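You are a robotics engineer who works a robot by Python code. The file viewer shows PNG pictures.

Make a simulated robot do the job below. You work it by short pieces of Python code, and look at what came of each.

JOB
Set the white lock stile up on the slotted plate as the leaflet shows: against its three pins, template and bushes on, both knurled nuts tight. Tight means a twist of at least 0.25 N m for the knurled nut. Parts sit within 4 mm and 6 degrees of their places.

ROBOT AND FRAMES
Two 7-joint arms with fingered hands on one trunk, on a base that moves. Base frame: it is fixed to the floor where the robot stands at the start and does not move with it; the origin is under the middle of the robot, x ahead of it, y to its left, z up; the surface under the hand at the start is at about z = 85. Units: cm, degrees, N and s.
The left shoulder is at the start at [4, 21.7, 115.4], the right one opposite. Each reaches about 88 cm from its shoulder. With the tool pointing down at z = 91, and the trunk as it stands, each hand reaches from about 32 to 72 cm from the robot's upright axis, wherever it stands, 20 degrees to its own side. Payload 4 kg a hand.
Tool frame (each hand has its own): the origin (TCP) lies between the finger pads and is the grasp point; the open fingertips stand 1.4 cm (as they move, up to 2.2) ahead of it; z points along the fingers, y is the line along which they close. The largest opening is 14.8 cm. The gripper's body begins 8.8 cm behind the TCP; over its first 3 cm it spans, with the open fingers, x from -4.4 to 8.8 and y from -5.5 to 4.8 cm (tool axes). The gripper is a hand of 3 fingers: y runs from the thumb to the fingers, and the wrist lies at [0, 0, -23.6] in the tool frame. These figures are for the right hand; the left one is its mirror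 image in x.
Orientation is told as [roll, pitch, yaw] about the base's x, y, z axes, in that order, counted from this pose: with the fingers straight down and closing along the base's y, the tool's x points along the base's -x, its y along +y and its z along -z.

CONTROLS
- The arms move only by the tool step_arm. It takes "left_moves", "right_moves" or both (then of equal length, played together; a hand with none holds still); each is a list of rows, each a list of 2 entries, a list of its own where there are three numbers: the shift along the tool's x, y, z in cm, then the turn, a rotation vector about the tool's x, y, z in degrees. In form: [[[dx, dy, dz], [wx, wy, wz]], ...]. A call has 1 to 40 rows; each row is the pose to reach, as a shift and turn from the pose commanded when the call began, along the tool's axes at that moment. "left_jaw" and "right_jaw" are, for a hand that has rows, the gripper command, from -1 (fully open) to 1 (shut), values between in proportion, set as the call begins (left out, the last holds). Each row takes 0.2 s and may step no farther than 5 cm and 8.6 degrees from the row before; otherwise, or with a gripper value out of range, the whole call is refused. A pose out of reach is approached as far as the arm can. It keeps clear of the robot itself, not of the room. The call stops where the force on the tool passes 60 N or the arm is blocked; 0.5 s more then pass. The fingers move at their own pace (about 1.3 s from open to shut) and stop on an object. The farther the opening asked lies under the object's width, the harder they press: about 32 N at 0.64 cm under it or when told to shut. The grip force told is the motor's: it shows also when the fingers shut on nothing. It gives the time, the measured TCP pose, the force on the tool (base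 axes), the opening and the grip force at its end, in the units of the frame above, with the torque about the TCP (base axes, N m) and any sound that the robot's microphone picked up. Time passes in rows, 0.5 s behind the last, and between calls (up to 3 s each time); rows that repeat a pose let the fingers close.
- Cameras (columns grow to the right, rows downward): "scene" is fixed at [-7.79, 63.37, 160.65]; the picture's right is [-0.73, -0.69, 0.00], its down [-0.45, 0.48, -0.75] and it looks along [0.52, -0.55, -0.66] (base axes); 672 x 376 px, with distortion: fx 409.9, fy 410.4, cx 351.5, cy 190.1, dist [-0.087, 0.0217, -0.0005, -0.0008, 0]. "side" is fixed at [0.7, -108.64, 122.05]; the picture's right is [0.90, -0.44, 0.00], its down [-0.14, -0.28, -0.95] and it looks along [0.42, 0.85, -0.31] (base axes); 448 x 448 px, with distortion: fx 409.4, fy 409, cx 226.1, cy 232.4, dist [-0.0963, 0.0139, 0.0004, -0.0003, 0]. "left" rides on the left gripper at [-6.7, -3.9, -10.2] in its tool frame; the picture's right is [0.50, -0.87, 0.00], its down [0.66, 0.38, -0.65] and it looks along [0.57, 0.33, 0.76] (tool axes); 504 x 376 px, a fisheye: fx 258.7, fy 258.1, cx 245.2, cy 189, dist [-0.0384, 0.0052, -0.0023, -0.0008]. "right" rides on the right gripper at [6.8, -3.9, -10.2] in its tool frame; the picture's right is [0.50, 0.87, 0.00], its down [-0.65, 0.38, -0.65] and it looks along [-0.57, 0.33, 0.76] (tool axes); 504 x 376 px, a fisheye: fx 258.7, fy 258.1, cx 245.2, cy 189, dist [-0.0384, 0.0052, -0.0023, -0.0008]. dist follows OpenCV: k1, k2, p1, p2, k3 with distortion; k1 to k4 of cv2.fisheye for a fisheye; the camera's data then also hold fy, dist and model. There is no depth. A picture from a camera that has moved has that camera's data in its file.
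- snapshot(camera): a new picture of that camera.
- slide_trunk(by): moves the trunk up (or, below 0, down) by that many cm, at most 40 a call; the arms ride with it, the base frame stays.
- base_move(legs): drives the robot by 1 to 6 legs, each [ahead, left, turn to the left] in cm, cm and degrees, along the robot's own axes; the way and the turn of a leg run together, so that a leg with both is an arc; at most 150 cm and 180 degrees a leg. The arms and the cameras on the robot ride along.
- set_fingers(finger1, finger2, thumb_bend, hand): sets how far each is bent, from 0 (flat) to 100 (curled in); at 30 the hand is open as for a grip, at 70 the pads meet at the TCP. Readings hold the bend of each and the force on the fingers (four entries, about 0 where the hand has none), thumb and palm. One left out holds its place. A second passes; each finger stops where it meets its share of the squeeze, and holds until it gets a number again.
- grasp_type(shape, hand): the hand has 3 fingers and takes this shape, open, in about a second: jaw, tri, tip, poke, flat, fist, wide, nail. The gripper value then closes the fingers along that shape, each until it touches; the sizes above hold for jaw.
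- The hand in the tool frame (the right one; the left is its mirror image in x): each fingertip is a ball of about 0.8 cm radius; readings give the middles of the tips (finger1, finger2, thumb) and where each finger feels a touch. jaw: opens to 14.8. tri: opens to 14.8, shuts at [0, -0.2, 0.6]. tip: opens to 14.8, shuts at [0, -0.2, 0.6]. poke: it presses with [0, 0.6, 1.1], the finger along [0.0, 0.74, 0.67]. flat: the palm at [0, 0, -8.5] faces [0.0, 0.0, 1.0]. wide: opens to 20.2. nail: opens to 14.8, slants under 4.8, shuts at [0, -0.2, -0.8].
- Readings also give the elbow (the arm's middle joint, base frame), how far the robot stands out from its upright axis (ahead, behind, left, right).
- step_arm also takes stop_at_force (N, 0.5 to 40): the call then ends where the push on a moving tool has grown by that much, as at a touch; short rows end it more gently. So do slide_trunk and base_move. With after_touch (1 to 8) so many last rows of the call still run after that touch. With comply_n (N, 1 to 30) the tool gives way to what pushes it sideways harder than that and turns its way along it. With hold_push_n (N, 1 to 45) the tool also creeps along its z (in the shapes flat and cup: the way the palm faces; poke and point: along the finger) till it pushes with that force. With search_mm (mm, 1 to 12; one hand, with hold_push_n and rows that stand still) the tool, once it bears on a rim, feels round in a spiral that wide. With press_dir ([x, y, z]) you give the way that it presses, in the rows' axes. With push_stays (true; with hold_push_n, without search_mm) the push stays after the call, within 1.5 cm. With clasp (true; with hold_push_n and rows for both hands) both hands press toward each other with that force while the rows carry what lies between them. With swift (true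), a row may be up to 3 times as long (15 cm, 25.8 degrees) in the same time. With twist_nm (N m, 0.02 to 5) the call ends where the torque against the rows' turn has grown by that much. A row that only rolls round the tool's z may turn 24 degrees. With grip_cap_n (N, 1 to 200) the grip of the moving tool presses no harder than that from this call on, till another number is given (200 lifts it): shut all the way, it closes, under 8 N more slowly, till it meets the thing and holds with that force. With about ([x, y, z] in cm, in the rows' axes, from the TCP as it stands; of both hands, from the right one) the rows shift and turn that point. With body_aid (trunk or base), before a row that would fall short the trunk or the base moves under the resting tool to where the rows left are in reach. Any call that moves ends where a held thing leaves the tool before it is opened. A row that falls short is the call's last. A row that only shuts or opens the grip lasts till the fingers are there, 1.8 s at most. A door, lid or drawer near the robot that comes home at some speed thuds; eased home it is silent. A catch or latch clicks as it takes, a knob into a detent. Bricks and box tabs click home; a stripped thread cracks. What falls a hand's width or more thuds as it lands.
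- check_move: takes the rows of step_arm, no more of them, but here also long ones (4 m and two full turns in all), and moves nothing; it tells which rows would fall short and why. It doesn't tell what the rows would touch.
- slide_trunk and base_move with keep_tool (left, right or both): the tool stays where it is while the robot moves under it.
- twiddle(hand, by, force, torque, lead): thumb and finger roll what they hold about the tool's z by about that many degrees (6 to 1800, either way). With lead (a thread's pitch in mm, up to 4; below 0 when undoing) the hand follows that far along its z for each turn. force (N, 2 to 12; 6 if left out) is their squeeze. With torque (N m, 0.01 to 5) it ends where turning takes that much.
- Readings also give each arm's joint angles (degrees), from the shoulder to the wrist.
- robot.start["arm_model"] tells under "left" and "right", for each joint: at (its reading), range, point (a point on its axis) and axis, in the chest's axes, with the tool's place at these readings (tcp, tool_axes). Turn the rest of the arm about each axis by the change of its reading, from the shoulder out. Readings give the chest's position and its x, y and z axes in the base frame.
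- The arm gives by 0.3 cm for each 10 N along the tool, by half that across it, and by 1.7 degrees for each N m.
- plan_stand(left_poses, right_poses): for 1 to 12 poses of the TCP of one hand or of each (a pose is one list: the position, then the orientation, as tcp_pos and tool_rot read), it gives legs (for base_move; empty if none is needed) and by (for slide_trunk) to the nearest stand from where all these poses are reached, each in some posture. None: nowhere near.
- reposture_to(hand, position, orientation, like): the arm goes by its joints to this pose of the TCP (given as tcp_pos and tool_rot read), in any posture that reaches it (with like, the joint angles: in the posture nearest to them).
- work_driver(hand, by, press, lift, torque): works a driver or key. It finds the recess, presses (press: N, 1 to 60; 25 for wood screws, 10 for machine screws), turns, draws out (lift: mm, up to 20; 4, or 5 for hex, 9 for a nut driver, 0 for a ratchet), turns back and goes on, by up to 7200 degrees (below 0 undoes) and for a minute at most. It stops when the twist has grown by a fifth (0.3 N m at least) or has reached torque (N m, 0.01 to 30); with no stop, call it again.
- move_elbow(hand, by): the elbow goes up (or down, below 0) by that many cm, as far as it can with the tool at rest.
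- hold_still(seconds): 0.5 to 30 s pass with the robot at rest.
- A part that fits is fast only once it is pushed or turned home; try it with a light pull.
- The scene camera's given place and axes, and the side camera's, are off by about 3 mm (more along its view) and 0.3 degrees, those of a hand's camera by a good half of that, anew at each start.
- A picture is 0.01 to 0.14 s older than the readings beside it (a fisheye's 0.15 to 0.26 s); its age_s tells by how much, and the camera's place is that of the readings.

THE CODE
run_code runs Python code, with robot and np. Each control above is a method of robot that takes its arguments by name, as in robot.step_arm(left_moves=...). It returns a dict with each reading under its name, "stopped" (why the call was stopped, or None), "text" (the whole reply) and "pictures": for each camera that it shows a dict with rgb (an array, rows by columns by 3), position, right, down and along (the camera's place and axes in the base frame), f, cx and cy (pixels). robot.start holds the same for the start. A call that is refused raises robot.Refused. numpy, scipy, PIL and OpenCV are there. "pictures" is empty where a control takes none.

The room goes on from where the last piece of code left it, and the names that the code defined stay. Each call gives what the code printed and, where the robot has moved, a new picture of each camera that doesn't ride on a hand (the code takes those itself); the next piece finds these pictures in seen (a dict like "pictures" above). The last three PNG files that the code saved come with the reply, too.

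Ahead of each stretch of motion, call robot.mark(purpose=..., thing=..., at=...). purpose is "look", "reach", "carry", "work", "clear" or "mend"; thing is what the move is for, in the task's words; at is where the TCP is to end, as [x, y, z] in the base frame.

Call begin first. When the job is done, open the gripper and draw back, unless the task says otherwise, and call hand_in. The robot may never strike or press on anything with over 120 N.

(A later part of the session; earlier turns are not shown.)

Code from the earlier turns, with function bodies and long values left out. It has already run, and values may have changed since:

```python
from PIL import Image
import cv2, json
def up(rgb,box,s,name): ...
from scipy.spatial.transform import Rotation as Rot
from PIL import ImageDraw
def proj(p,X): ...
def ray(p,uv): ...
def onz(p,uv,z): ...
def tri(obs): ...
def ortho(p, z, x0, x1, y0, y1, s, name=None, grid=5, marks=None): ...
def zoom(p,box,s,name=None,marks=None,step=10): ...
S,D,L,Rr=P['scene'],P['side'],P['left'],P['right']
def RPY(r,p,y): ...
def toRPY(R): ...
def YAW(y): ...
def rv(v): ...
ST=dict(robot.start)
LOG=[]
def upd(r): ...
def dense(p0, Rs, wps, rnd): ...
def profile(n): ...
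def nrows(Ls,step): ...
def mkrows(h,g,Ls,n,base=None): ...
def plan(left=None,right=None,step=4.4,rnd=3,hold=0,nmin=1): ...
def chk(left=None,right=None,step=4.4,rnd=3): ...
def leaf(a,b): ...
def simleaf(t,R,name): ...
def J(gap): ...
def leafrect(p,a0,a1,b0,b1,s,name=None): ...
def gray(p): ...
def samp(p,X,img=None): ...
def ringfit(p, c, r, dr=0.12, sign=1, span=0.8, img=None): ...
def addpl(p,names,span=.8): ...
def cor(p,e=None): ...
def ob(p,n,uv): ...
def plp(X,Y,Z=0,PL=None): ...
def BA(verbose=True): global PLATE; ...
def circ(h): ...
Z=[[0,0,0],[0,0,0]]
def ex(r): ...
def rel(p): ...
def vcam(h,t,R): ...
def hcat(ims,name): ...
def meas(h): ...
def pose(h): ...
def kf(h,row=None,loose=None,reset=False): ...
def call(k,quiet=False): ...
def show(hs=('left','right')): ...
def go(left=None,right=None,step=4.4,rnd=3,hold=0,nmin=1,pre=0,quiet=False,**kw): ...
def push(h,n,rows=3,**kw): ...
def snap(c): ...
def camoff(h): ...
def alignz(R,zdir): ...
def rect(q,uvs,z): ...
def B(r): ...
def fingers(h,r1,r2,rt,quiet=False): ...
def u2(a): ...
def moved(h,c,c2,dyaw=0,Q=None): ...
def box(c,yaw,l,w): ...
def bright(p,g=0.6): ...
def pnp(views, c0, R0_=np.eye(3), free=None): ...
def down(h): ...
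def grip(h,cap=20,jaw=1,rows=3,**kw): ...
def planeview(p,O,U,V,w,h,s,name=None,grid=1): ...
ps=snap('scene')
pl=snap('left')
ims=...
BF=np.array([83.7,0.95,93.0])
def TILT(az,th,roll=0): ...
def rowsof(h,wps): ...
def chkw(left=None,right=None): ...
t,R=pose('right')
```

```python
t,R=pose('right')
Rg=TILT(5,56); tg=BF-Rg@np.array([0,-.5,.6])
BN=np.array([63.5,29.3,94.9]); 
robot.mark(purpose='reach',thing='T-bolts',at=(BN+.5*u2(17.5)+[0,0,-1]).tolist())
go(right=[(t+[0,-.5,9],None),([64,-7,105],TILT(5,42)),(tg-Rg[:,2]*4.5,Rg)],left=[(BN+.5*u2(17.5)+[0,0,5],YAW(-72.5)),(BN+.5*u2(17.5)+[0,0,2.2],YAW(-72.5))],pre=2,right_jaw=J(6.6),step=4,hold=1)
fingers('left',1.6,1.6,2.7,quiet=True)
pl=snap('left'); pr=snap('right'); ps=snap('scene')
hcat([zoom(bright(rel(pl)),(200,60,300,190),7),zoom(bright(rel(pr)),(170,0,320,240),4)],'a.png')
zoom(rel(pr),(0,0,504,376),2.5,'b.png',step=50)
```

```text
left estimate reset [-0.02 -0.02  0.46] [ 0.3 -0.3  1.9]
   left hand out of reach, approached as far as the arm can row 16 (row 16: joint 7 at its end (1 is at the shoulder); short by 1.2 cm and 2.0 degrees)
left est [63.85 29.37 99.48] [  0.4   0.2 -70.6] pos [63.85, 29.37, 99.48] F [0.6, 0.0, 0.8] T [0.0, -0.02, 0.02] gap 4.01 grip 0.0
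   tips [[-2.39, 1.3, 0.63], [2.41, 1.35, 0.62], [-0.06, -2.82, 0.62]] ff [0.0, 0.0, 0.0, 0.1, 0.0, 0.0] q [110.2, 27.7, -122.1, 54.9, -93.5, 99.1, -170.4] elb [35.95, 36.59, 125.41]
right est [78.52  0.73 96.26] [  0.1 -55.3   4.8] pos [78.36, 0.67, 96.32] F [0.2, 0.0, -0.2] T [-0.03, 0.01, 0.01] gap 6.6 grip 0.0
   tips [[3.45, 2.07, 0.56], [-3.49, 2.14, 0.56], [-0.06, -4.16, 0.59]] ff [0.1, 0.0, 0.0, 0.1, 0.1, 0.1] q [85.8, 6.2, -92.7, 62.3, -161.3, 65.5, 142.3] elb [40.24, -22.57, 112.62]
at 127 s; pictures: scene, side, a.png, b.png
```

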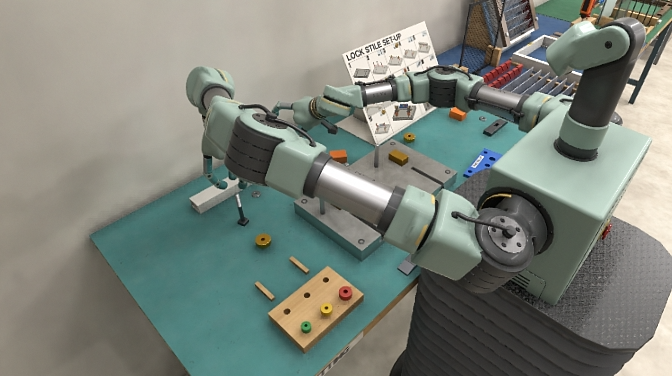

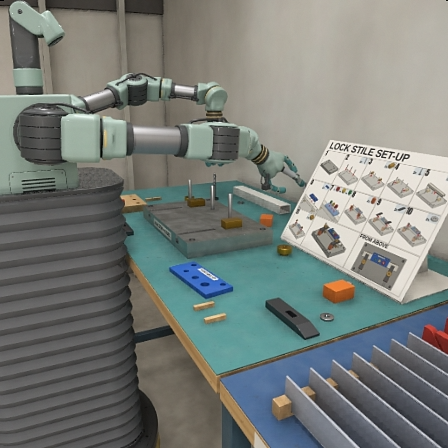

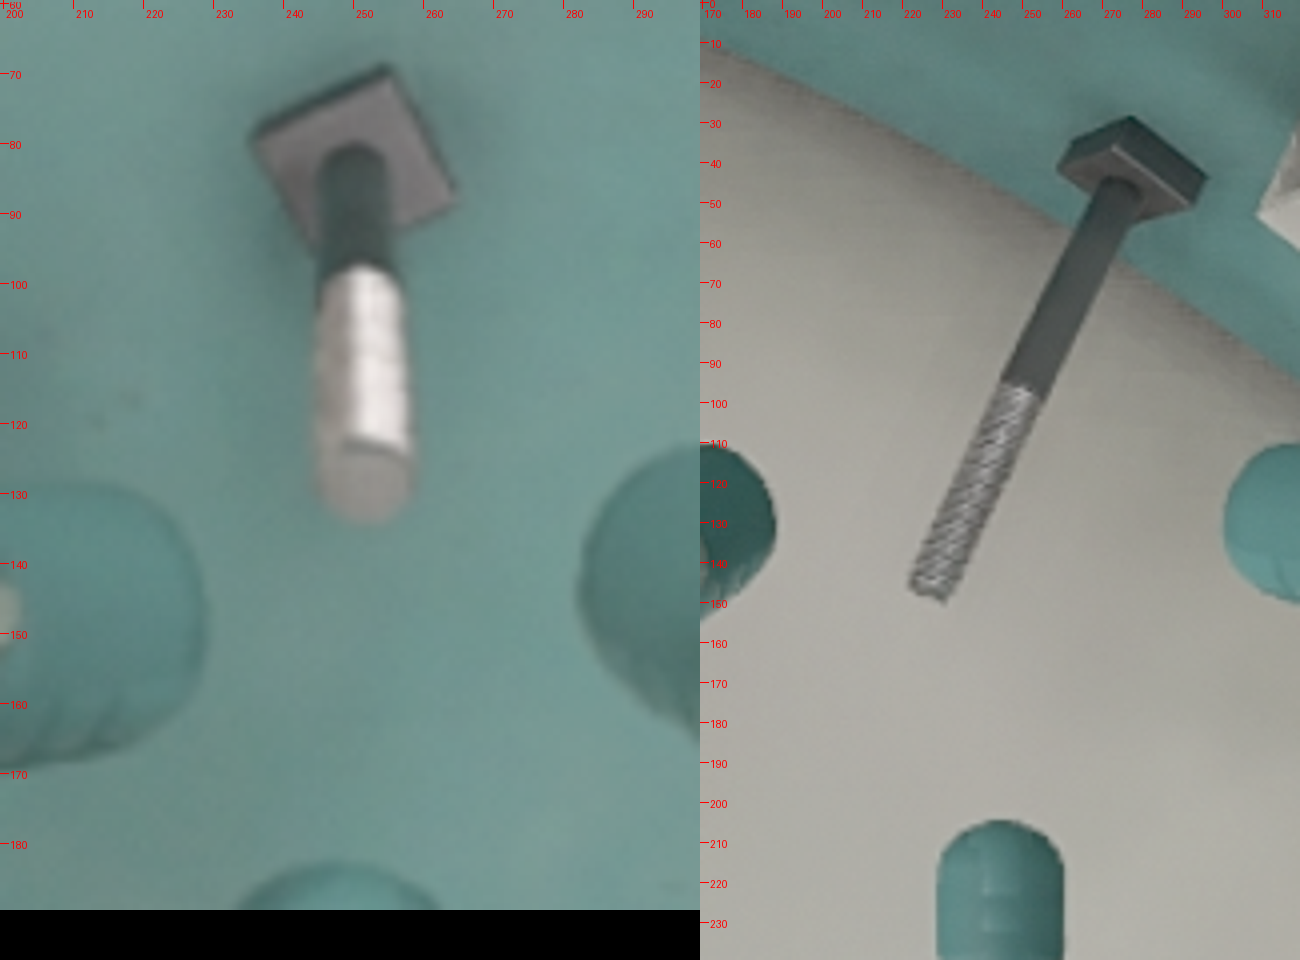

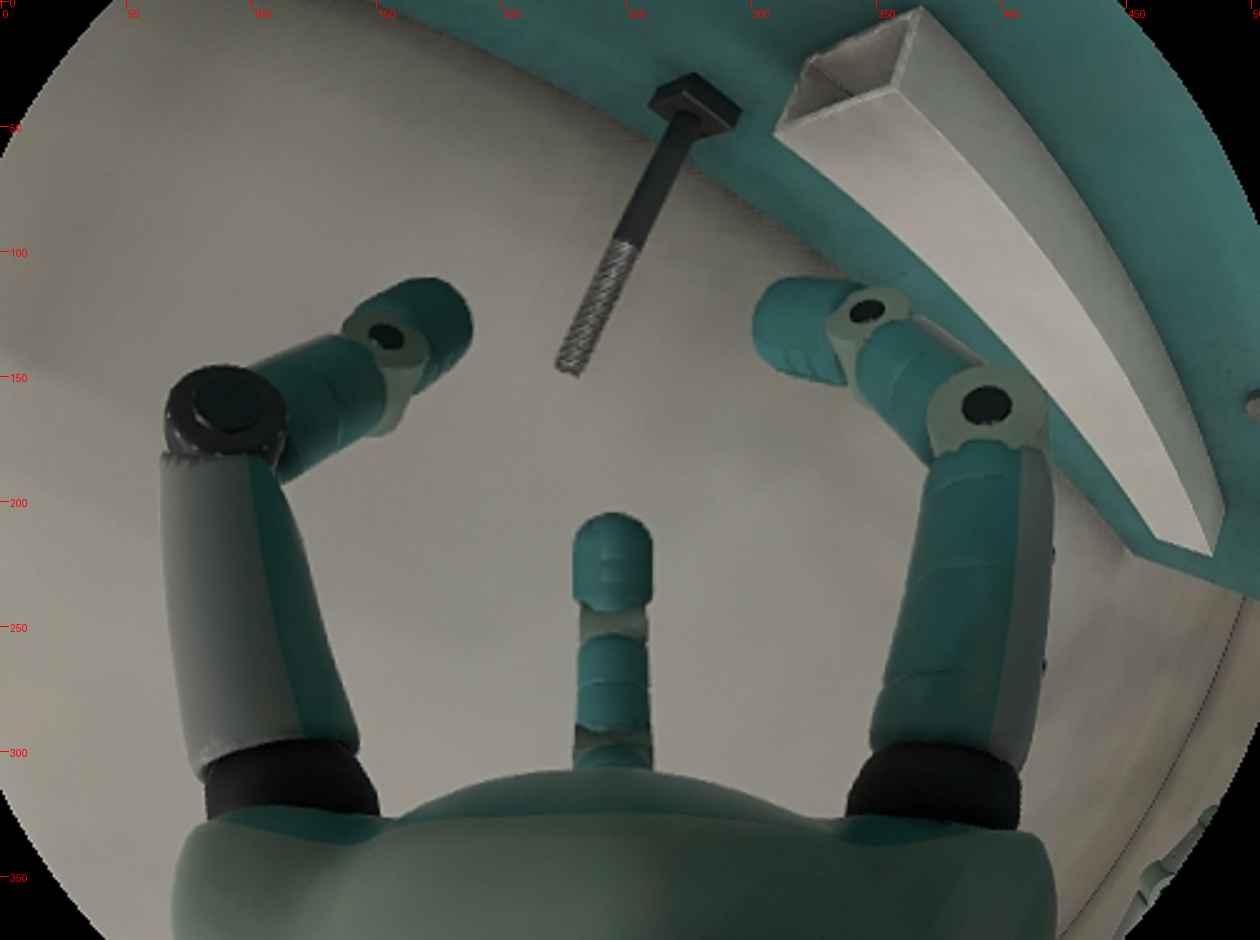

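```python
print(LOG[-2][-700:])
def cmdtips(h):
    r=robot.check_move(**{h+'_moves':[Z]}); print(r['text'])
    t,R=meas(h); print('   from measured',(t+np.array(ST[h+'_fingertips'])@R.T).round(2).tolist())
for h in('left','right'): cmdtips(h); kf(h,reset=True)
show()
pl=snap('left'); pr=snap('right')
ql,qr=rel(pl),rel(pr)
print('near top',onz(ql,(251.3,128.5),94.9)); rect(ql,[(235.6,79.8),(254.4,70.5),(264.6,88.2),(245.8,97.3)],85.6)
print('far bottom corners',[onz(qr,uv,84.85).round(2) for uv in[(261.7,34.7),(277.3,28.3),(296.5,43.5)]])
for z in(85.55,85.65): print('far top corners',[onz(qr,uv,z).round(2) for uv in[(258.5,41),(273.3,35.7),(293,50.5)]])
print(tri([(qr,(226.4,148.3)),(cor(S),(275.4,118))]))
```

```text
0.01, 0.01]
right_finger_gap: 6.6
right_grip_force: 0.0
right_shape: jaw
right_bend: [52.0, 52.0, 52.0]
right_finger forces: [0.1, 0.0, 0.0, 0.1, 0.1, 0.1]
right_fingertips: [[3.45, 2.07, 0.56], [-3.49, 2.14, 0.56], [-0.06, -4.16, 0.59]]
right_joint angles: [85.8, 6.2, -92.7, 62.3, -161.3, 65.5, 142.3]
right_elbow: [40.24, -22.57, 112.62]
left joints allow a turn about the tool's z of: [0.0, -340.0]
right joints allow a turn about the tool's z of: [30.0, -350.0]
trunk travel left (down, up): [-32.4, 18.2]
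robot x, y, heading: [0.3, -0.34, -0.0]
stands out: [81.9, 27.6, 44.2, 29.4]
chest position: [0.68, 0.15, 115.24]
chest axes: [[1.0, 0.0, -0.0056], [0.0, 1.0, -0.001], [0.0056, 0.001, 1.0]]
every row is in reach
left fingertips at the last pose, as now bent (base frame): [[65.1, 28.2, 98.9], [64.1, 31.3, 98.9], [61.1, 28.5, 98.9]]
   from measured [[65.2, 28.17, 98.88], [64.25, 31.28, 98.95], [61.21, 28.42, 98.89]]
every row is in reach
right fingertips at the last pose, as now bent (base frame): [[76.7, 2.5, 93.1], [80.6, 2.9, 98.9], [79.2, -3.5, 96.0]]
   from measured [[76.7, 2.59, 93.18], [80.63, 2.99, 98.88], [79.24, -3.45, 96.04]]
left est [63.84 29.42 99.53] [  0.4   0.1 -70.5] pos [63.84, 29.42, 99.53] F [-0.1, -0.2, -1.2] T [0.01, -0.03, -0.01] gap 2.51 grip 0.0
   tips [[-1.63, 0.86, 0.65], [1.62, 1.0, 0.59], [-0.06, -2.82, 0.62]] ff [0.0, 0.0, 0.1, 0.1, 0.0, 0.0] q [110.2, 27.8, -122.1, 55.0, -93.5, 99.1, -170.4] elb [35.95, 36.59, 125.41]
right est [78.37  0.65 96.33] [  0.1 -55.3   4.8] pos [78.37, 0.65, 96.33] F [0.0, 0.2, -0.3] T [0.01, -0.03, 0.0] gap 6.6 grip 0.0
   tips [[3.45, 2.07, 0.56], [-3.49, 2.14, 0.56], [-0.06, -4.16, 0.59]] ff [0.0, 0.0, 0.1, 0.0, 0.0, 0.0] q [85.8, 6.2, -92.7, 62.3, -161.3, 65.5, 142.3] elb [40.24, -22.57, 112.62]
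near top [63.58260087 29.26764541 94.9       ]
z 85.6 ctr [63.55 29.21 85.6 ] len [2.02, 2.09, 2.07, 2.1] ang [-162.0, 108.5, 18.4, -72.9]
far bottom corners [array([85.4 , -0.22, 84.85]), array([83.19,  0.14, 84.85]), array([83.47,  2.23, 84.85])]
far top corners [array([85.46, -0.19, 85.55]), array([83.41,  0.2 , 85.55]), array([83.63,  2.28, 85.55])]
far top corners [array([85.29, -0.23, 85.65]), array([83.26,  0.16, 85.65]), array([83.48,  2.22, 85.65])]
(array([83.68,  0.86, 95.2 ]), [array([ 0.1, -0.1]), array([ 0.1, -0.6])])
at 127 s; pictures: scene, side
```

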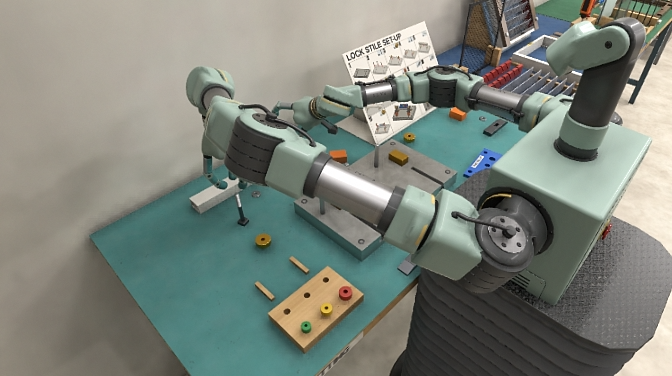

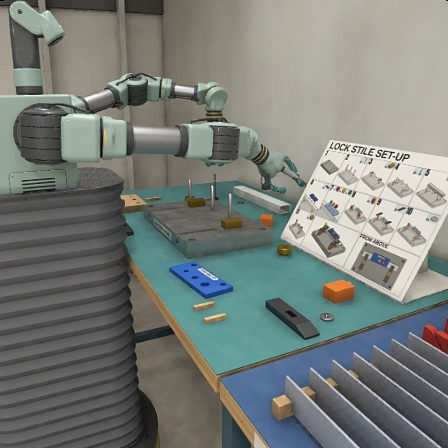

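```python
yl=-58
tl=np.array([63.57,29.25,93.9])+.5*u2(yl+90)
Rg=TILT(5,56); BF=np.array([83.68,0.86,93.3]); tg=BF-Rg@np.array([0,-.5,.55])
chkw(left=[(tl,YAW(yl))],right=[(tg,Rg)])
go(left=[(tl+[0,0,2.5],YAW(yl)),(tl,YAW(yl))],right=[(tg,Rg)],step=2.5,hold=1,rnd=1)
pl=snap('left'); pr=snap('right'); ps=snap('scene')
hcat([zoom(bright(rel(pl)),(200,90,300,220),6,marks=[[63.57,29.25,94.9]]),zoom(bright(rel(pr)),(180,0,320,240),4,marks=[[83.68,.86,95.2],[83.68,.86,85.3]])],'a.png')
```

```text
every row is in reach
left est [63.99 29.48 93.82] [ -0.   -0.1 -58.2] pos [63.98, 29.45, 93.77] F [0.0, 0.6, -0.3] T [0.02, 0.0, 0.0] gap 2.46 grip 0.0
   tips [[-1.47, 0.9, 0.63], [1.54, 0.93, 0.53], [-0.06, -2.82, 0.62]] ff [0.0, 0.0, 0.0, 0.1, 0.0, 0.0] q [104.4, 28.5, -120.7, 55.8, -93.8, 93.2, -154.8] elb [36.44, 37.0, 122.38]
right est [83.08  1.28 93.56] [  0.  -55.9   5. ] pos [82.99, 1.25, 93.52] F [-0.1, 0.2, -0.8] T [-0.01, 0.0, 0.0] gap 6.6 grip 0.0
   tips [[3.45, 2.07, 0.56], [-3.49, 2.14, 0.56], [-0.06, -4.16, 0.59]] ff [0.0, 0.0, 0.0, 0.0, 0.0, 0.0] q [83.7, -4.4, -95.7, 35.2, -148.3, 47.8, 137.0] elb [39.74, -16.0, 111.52]
at 129 s; pictures: scene, side, a.png
```

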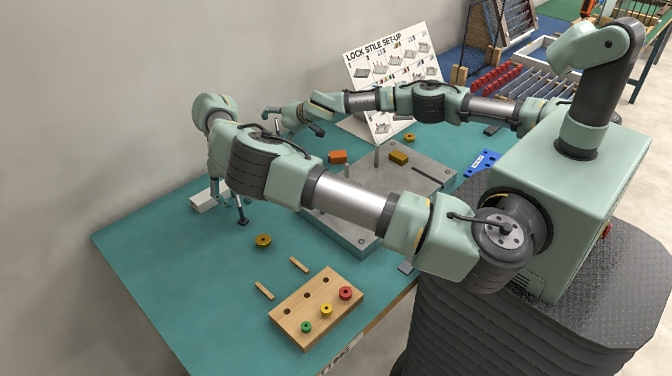

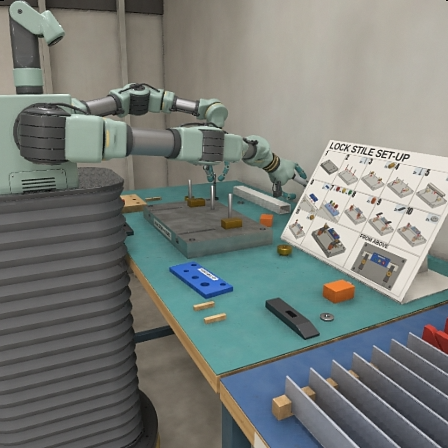

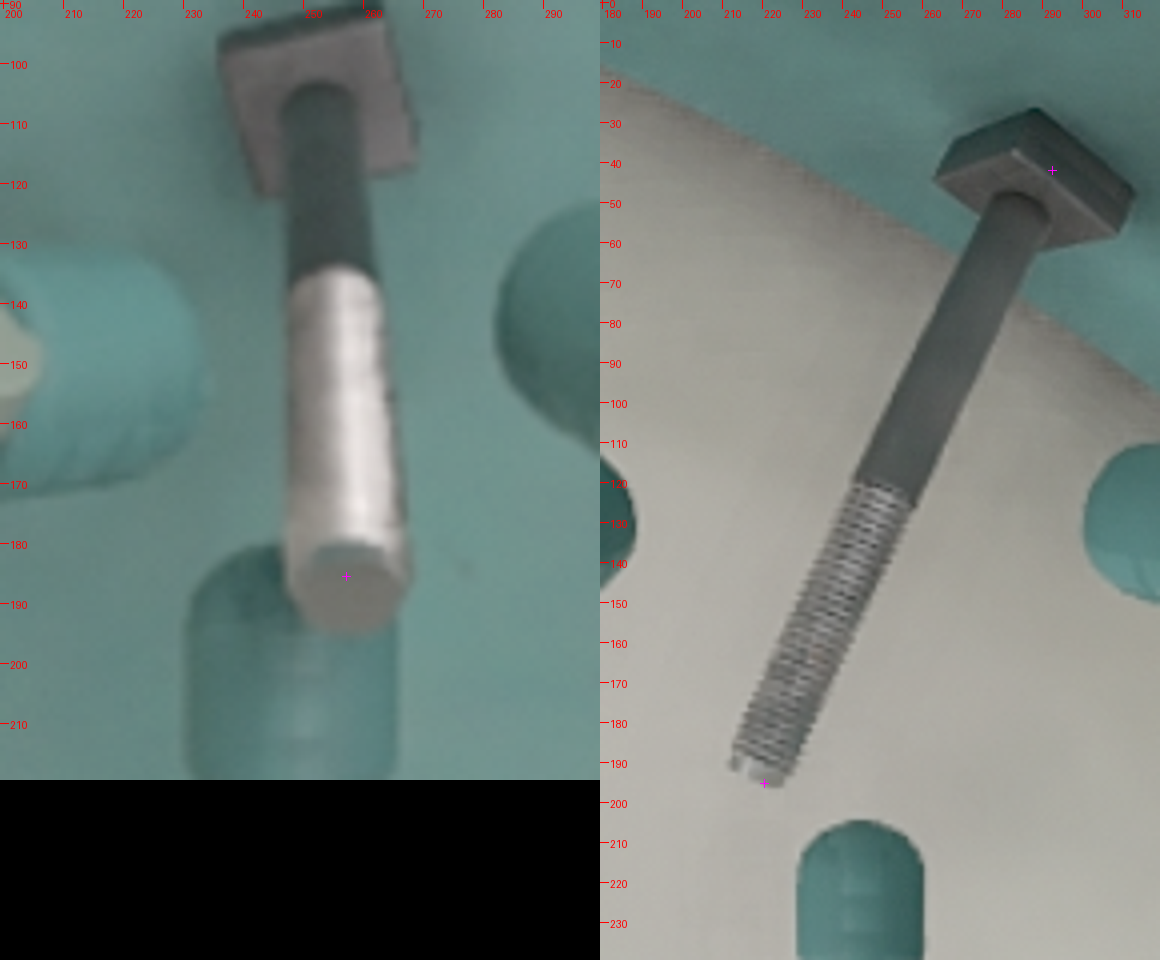

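```python
q2=rel(pr)
for a,b in[((226.4,148.3),(219.3,193.7)),((273.3,35.7),(283.3,36.7)),((277.3,28.3),(288.3,26.2)),((296.5,43.5),(313.5,47.3)),((258.5,41),(262.8,44)),((293,50.5),(308.3,57.5))]:
    print(tri([(qr,a),(q2,b)]))
for Lb in(9.9,10.1):
  c,Rb=pnp([(q2,[((0,0,Lb),(219.3,193.7)),((-1.03,-1.03,.75),(283.3,36.7)),((-1.03,-1.03,0),(288.3,26.2)),((-1.03,1.03,0),(313.5,47.3)),((1.03,-1.03,.75),(262.8,44)),((-1.03,1.03,.75),(308.3,57.5))])],[83.7,.9,85],rv([0,0,-9]))
  t,R=pose('right'); print(R.T@(c+Rb@[0,0,8]-t))
print(tri([(q2,(219.3,193.7)),(cor(S),(275.4,118))]))
```

```text
(array([84.08,  0.94, 95.18]), [array([-0.4, -0.1]), array([0.7, 0.1])])
(array([85.13,  0.65, 84.43]), [array([ 0.1, -0.1]), array([-0.1,  0.2])])
(array([84.96,  0.59, 83.59]), [array([-0. , -0.4]), array([0. , 0.7])])
(array([84.43,  2.6 , 84.16]), [array([ 0.1, -0.3]), array([-0.2,  0.4])])
(array([ 8.627e+01, -3.000e-02,  8.511e+01]), [array([-0.2,  0.1]), array([ 0.4, -0.2])])
(array([84.76,  2.71, 84.85]), [array([-0.1,  0.1]), array([ 0.1, -0.2])])
ctr [83.77  0.71 85.27] rotvec [-0.7  0.6  0.5] res 0.8
[-0.16083697 -0.53945918  0.76598512]
ctr [83.99  0.79 85.11] rotvec [-0.8  0.9  0.6] res 0.8
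[-0.18738092 -0.4697686   1.08317262]
(array([83.74,  0.79, 95.14]), [array([ 0.2, -0.1]), array([ 0.2, -0.6])])
at 129 s; pictures: none, as the robot has not moved
```

```python
t,R=pose('right')
go(right=[(t+[.27,.02,0],None)],right_jaw=J(3.8),hold=1,quiet=True)
fingers('right',1.6,1.6,2.7,quiet=True)
r=call(dict(left_moves=[Z]*8,right_moves=[Z]*8,left_jaw=1,right_jaw=1,grip_cap_n=12))
pl=snap('left'); pr=snap('right'); ps=snap('scene')
hcat([zoom(bright(rel(pl)),(200,80,300,220),6,marks=[[63.57,29.25,94.9]]),zoom(bright(rel(pr)),(180,0,330,240),4)],'a.png')
```

```text
left_mean force [0.25, -0.08, 0.08]
   left_touch [[-0.16, 0.06, 0.6], [0.22, 0.0, 0.55], [0.02, -0.98, 0.52]]
   right_mean force [0.03, -0.05, 0.14]
   right_touch [None, None, [-0.02, -1.24, 0.54]]
left est [63.87 29.49 93.83] [ -0.   -0.1 -58.2] pos [63.68, 29.52, 93.83] F [0.3, 0.3, -1.2] T [0.01, -0.01, -0.01] gap 0.76 grip 8.6
   tips [[-0.55, 0.2, 0.58], [0.62, 0.34, 0.56], [-0.04, -1.6, 0.65]] ff [8.3, 6.9, 0.1, 0.0, 7.2, 0.1] q [104.6, 28.6, -120.7, 56.2, -93.9, 93.2, -154.5] elb [36.46, 36.72, 122.37]
right est [83.33  1.31 93.57] [ -0.1 -55.9   5. ] pos [83.32, 1.33, 93.58] F [0.0, 0.3, 0.0] T [0.01, 0.02, -0.03] gap 1.03 grip 11.6
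   tips [[0.53, 0.16, 0.51], [-0.56, 0.31, 0.68], [0.03, -1.64, 0.47]] ff [0.0, 0.1, 0.0, 0.0, 9.8, 0.0] q [83.5, -5.5, -95.2, 32.6, -147.0, 46.8, 135.4] elb [39.96, -15.09, 111.19]
at 135 s; pictures: scene, side, a.png
```

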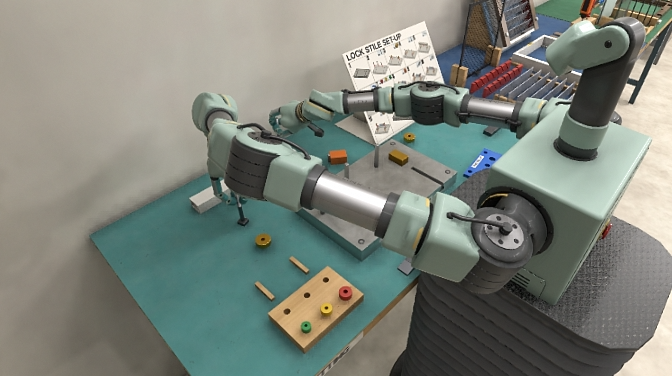

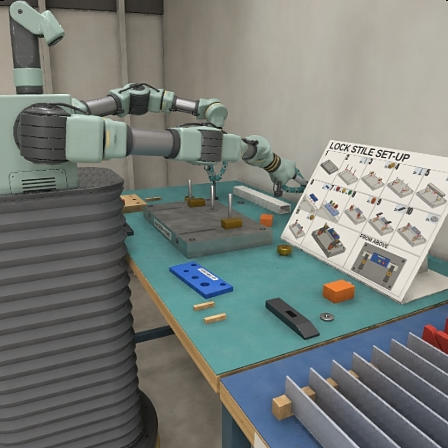

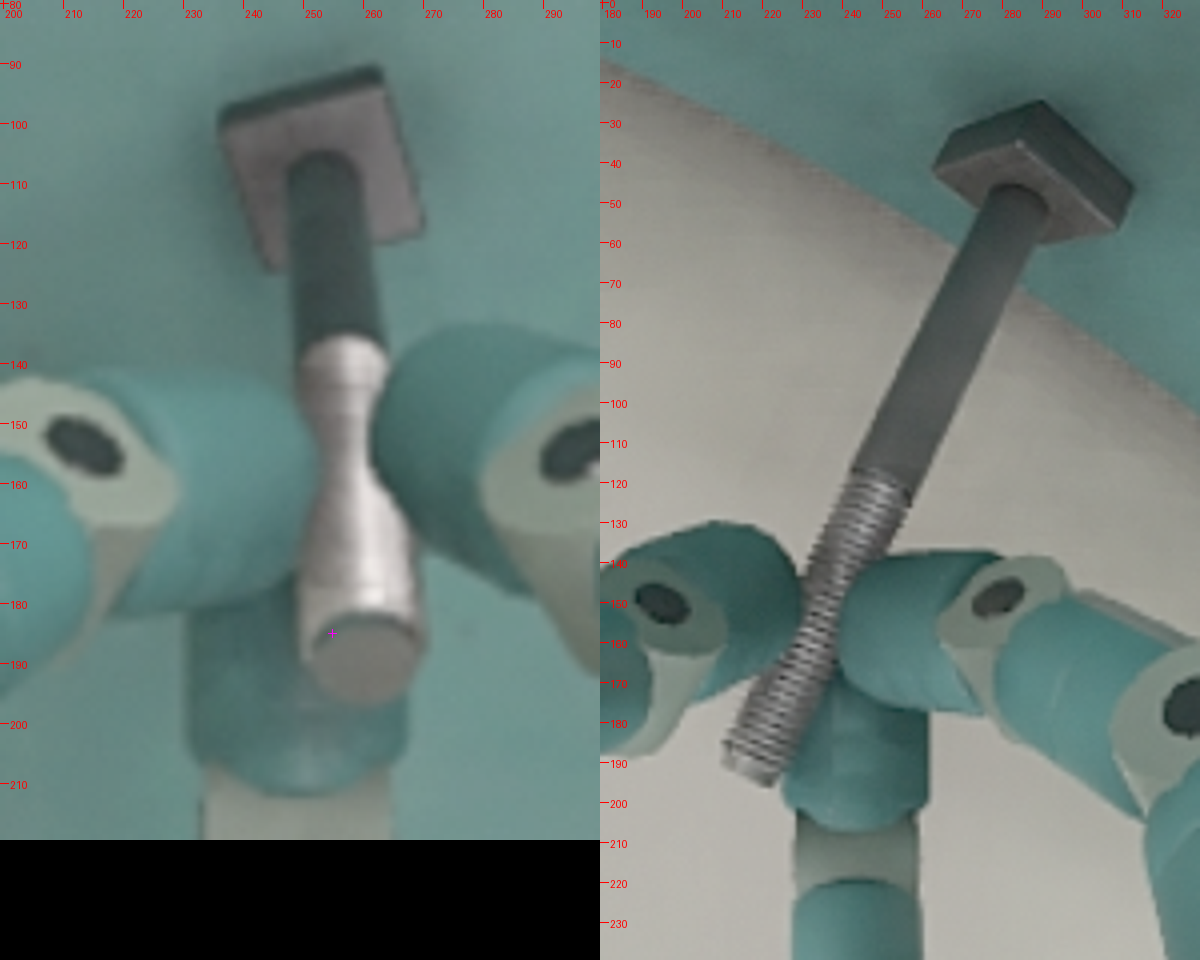

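```python
tl,Rl=pose('left'); tr,Rr_=pose('right')
ML=plp(-14.3,12.5); MR=plp(-14.3,-12.5)
yl=-76
aL=np.array([ML[0],ML[1],96.0])+.5*u2(yl+90)
Rg=TILT(104,56); aR=np.array([MR[0],MR[1],95.5])-Rg@np.array([0,-.6,.6])
wl=[(tl+[-1,0,7],None),([38,20,101],YAW(yl+6)),(aL+[0,0,4],YAW(yl)),(aL,YAW(yl))]
wr=[(tr+[-1.5,0,8],None),([60,-11,107],TILT(38,56)),([36,-16,104],TILT(98,56)),(aR+[0,0,4],Rg),(aR,Rg)]
r=robot.check_move(**plan(wl,wr,4.4)); print(r['text'][:300], len(plan(wl,wr,4.4)['left_moves']))
if 'every row' in r['text']:
    robot.mark(purpose='carry',thing='T-bolts',at=[42.7,10.1,95.8])
    go(left=wl,right=wr,hold=1)
    pl=snap('left'); pr=snap('right'); ps=snap('scene'); pd=snap('side')
    zoom(bright(rel(pl)),(170,50,330,220),7,'a.png')
    zoom(bright(rel(pr)),(150,0,350,210),6,'b.png')
```

```text
every row is in reach
left fingertips at the last pose, as now bent (base frame): [[31.3, 9.7, 95.4], [31.1, 10.8, 95.4], [29.4, 9.8, 95.4]]
right fingertips at the last pose, as now bent (base frame): [[29.9, -15.7, 95.1], [29.6, -15.0, 95.9], [31.6, -14.9, 95.5]] 20
   left_touch [[-0.05, 0.0, 0.62], [0.22, -0.01, 0.63], [-0.01, -1.05, 0.51]]
   right_touch [None, None, [0.01, -1.22, 0.47]]
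left est [30.85 10.08 95.92] [ -0.    0.1 -75.9] pos [30.83, 10.06, 95.9] F [-0.8, -0.4, -1.6] T [0.04, 0.01, 0.02] gap 0.71 grip 12.0
   tips [[-0.55, 0.2, 0.58], [0.61, 0.35, 0.48], [0.04, -1.46, 0.49]] ff [13.2, 9.6, 0.1, 0.0, 11.5, 0.1] q [114.6, 28.0, -107.5, 139.3, -103.7, 83.7, -83.8] elb [35.09, 36.1, 128.47]
right est [ 30.26 -15.71  95.79] [ -0.2 -56.3 104.2] pos [30.28, -15.72, 95.79] F [-1.0, -1.0, -0.1] T [-0.01, 0.03, -0.02] gap 1.03 grip 12.0
   tips [[0.53, 0.16, 0.51], [-0.56, 0.31, 0.68], [0.03, -1.64, 0.47]] ff [0.0, 0.0, 0.1, 0.0, 9.6, 0.0] q [83.4, 73.7, -95.9, 129.5, -62.7, 59.1, 3.0] elb [17.05, -56.0, 113.3]
at 140 s; pictures: scene, side, a.png, b.png
```

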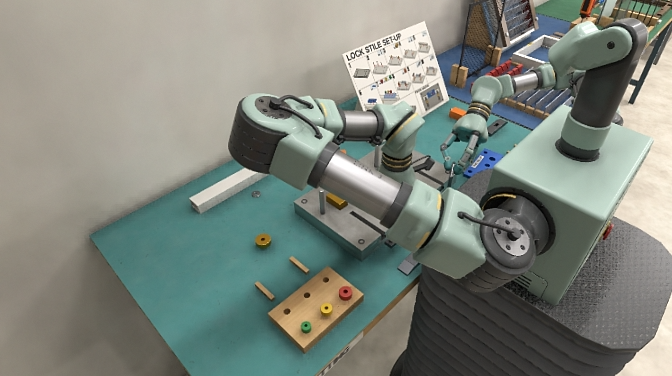

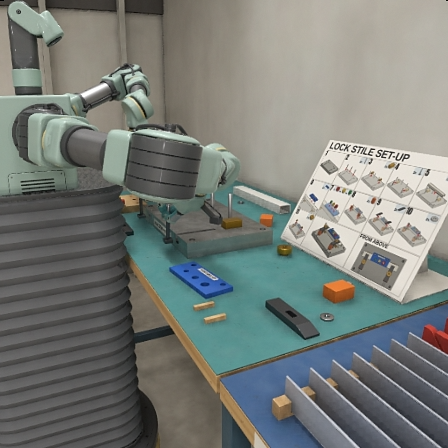

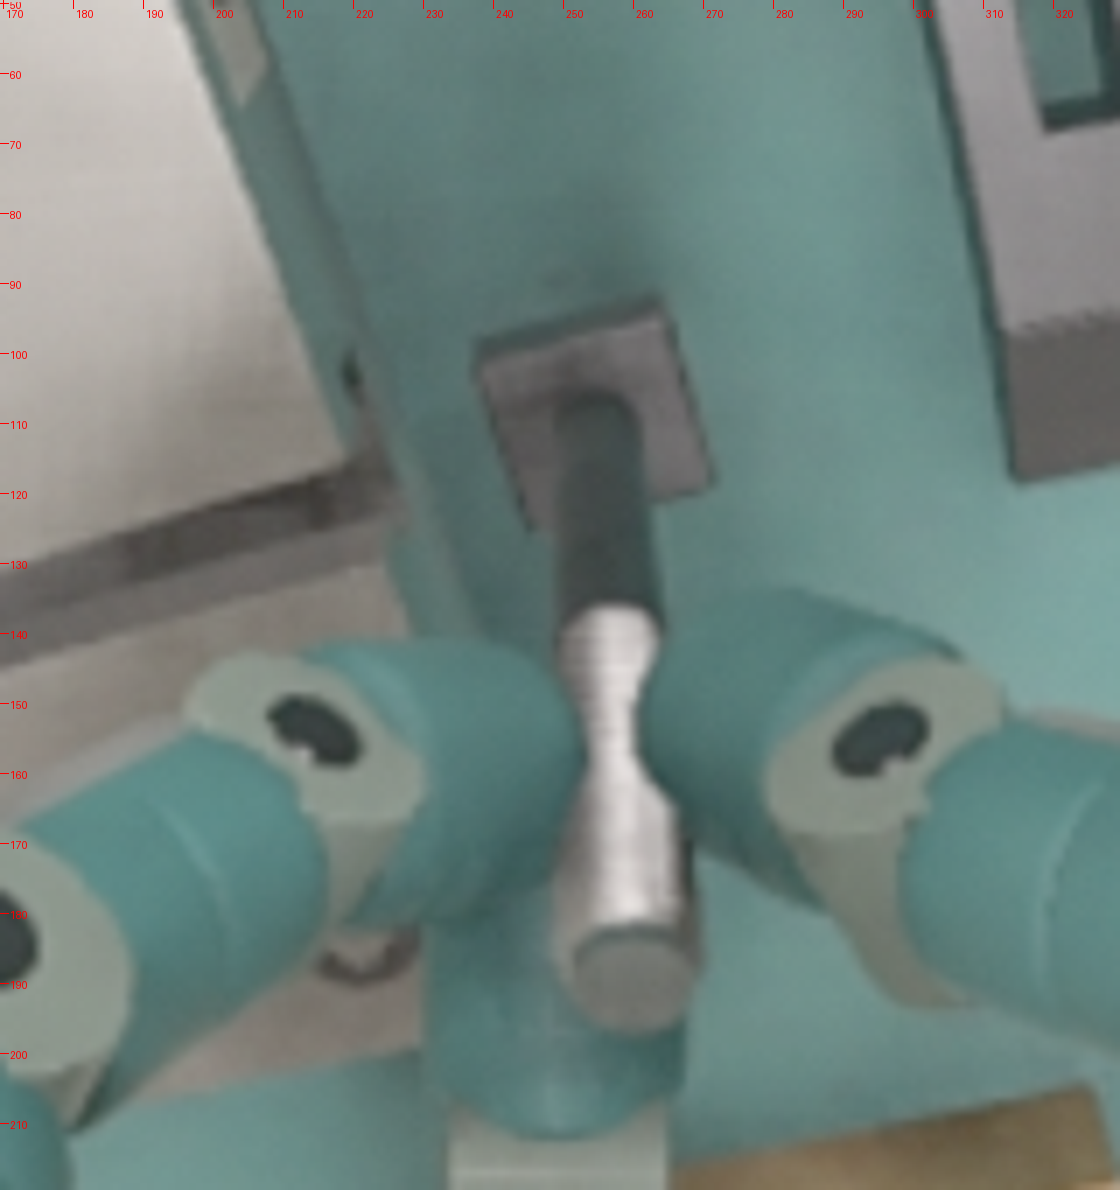

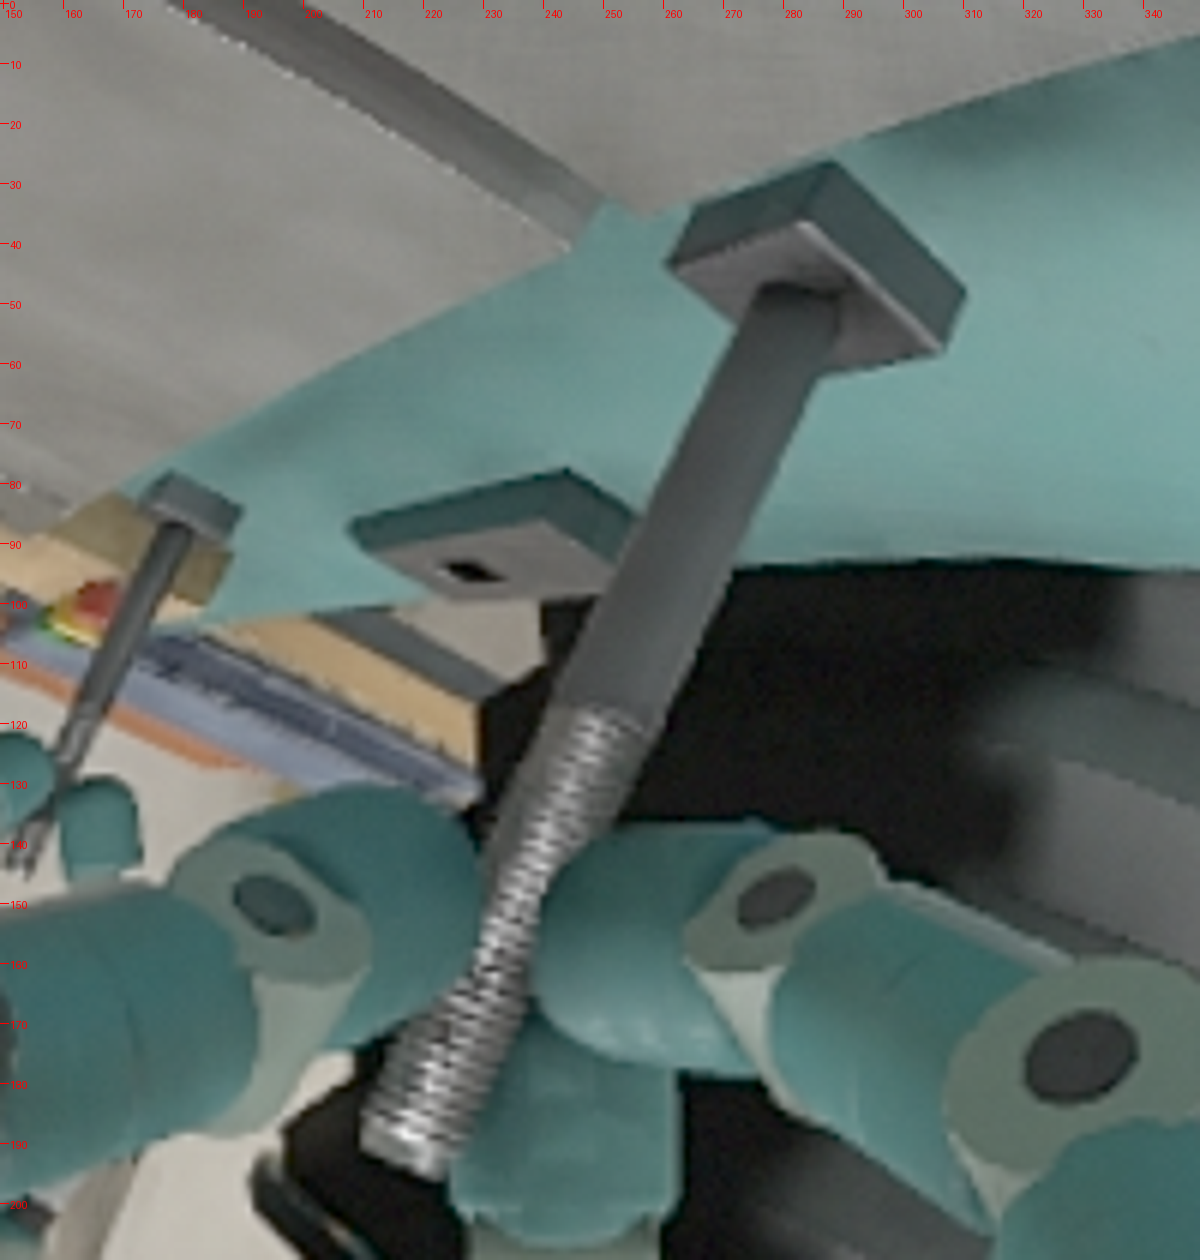

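```python
ql,qr=rel(pl),rel(pr)
def onx(p,uv,x):
    d=ray(p,uv); return p['position']+d*(x-p['position'][0])/d[0]
def ony(p,uv,y):
    d=ray(p,uv); return p['position']+d*(y-p['position'][1])/d[1]
a,b=onz(ql,(218.5,114.7),88.85),onz(ql,(224,129.8),88.85); print('L mouth',a,b,onz(ql,(195.7,52),88.85), 'bottom edge',onz(ql,(206,52),84.85),onz(ql,(237,138),84.85))
rect(ql,[(237.7,101.3),(264.8,94.6),(271.7,118.4),(245,125.3)],87.7); print('top',onz(ql,(260.3,189.3),96.98))
a2,b2=onz(qr,(244.3,41.2),88.85),onz(qr,(257.5,35.5),88.85); print('R mouth',a2,b2,'lip bottom',ony(qr,(250,32.6),a2[1]),onz(qr,(181,2.5),88.85))
t,R=pose('right')
for Lb in(9.9,10.05):
  c,Rb=pnp([(qr,[((0,0,Lb),(216.3,193.3)),((1.03,-1.03,.75),(283.6,36.5)),((1.03,-1.03,0),(288.3,25.8)),((-1.03,-1.03,0),(310.7,48.4)),((1.03,1.03,.75),(260.4,43.6)),((-1.03,-1.03,.75),(306.7,58.2)),((1.03,1.03,0),(265,33.7))])],[30.5,-15,87.3])
  print(R.T@(c+Rb@[0,0,8]-t))
hcat([planeview(bright(ql),[(a[0]+b[0])/2,13,89.85],[0,-1,0],[0,0,-1],6,6,100),zoom(bright(cor(pd)),(160,205,190,255),14)],'a.png')
```

```text
L mouth [32.82883735  9.42449053 88.85      ] [32.84171711 10.74989089 88.85      ] [32.77691021  4.4056932  88.85      ] bottom edge [32.89509569  5.16207386 84.85      ] [32.87809492 13.87558208 84.85      ]
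z 87.7 ctr [30.29 10.3  87.7 ] len [2.11, 2.11, 2.19, 2.16] ang [179.8, 91.0, 1.1, -91.1]
top [30.30944018 10.28129043 96.98      ]
R mouth [ 32.80069163 -13.80442044  88.85      ] [ 32.79445886 -15.25464537  88.85      ] lip bottom [ 32.76305917 -13.80442044  88.12229222] [ 37.17097122 -13.84944284  88.85      ]
ctr [ 30.76 -14.74  87.51] rotvec [ 2.3  0.8 -4.1] res 0.9
[-0.02838386 -0.7409147   0.56217065]
ctr [ 30.68 -14.57  87.4 ] rotvec [ 2.3  0.8 -4.2] res 1.1
[-0.03373342 -0.69600182  0.78263024]
at 140 s; pictures: a.png
```

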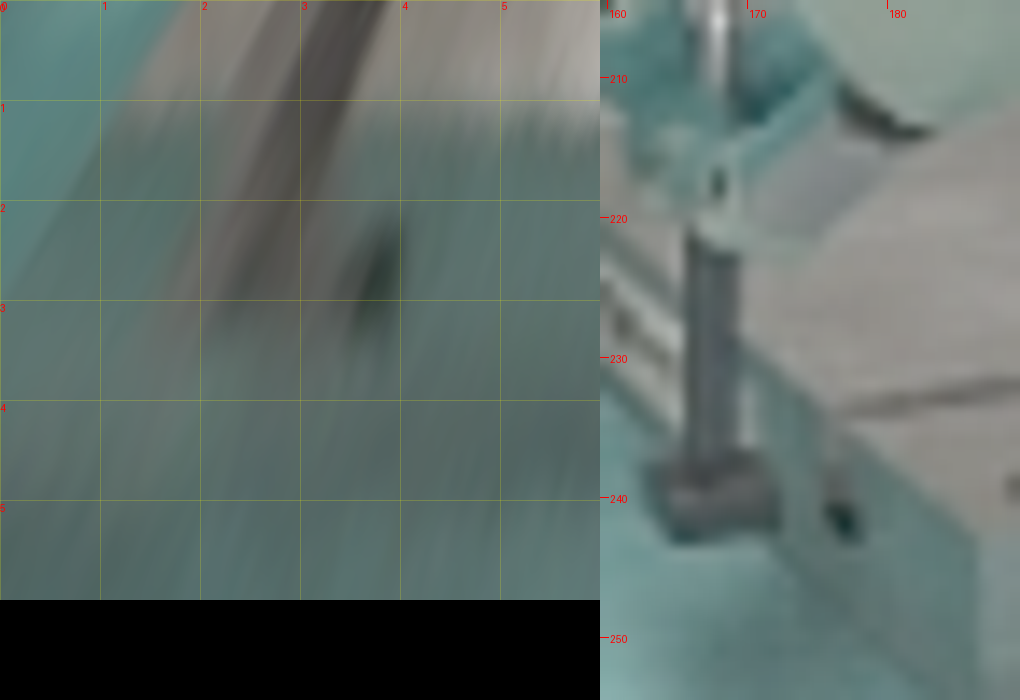

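```python
def wire(p,box_,s,segs,name=None,g=0.6,col=(255,0,255,200)):
    im=zoom(bright(p,g),box_,s); d=ImageDraw.Draw(im,'RGBA')
    for a,b in segs:
        X=np.linspace(np.array(a,float),np.array(b,float),8); U=(proj(p,X)-box_[:2]+.5)*s
        if U.min()>-3000: d.line([tuple(u) for u in U],fill=col,width=1)
    if name: im.save(name)
    return im
def cuboid(c,R,l,w,h):
    c=np.array(c,float); V={(a,b,k):c+R@np.array([a*l/2,b*w/2,k*h]) for a in(-1,1) for b in(-1,1) for k in(0,1)}
    return [(V[u],V[v]) for u in V for v in V if u<v and sum(x!=y for x,y in zip(u,v))==1]
def mouth(Y):
    pts=[(-4,0),(-.65,0),(-.65,-1),(-1.2,-1),(-1.2,-2.2),(1.2,-2.2),(1.2,-1),(.65,-1),(.65,0),(4,0)]
    W=[plp(-12,Y+a,b) for a,b in pts]; return list(zip(W[:-1],W[1:]))+[(plp(-12,Y+a),plp(-1,Y+a)) for a in(-.65,.65)]
hR=cuboid([30.65,-14.9,87.07],rv([2.3,.8,-4.1]),2.05,2.05,.78); hL=cuboid([30.2,10.25,86.94],np.eye(3),2.05,2.05,.78)
hcat([wire(cor(pd),(158,225,188,255),22,mouth(-12.5)+hR),wire(cor(ps),(435,160,465,195),18,mouth(-12.5)+hR)],'a.png')
wire(qr,(130,50,210,150),10,mouth(12.5)+hL+[(plp(-12,-5),plp(-12,20))],'b.png')
zoom(bright(ql),(0,0,504,376),2.5,'c.png',step=50)
```

```text
at 140 s; pictures: a.png, b.png, c.png
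```

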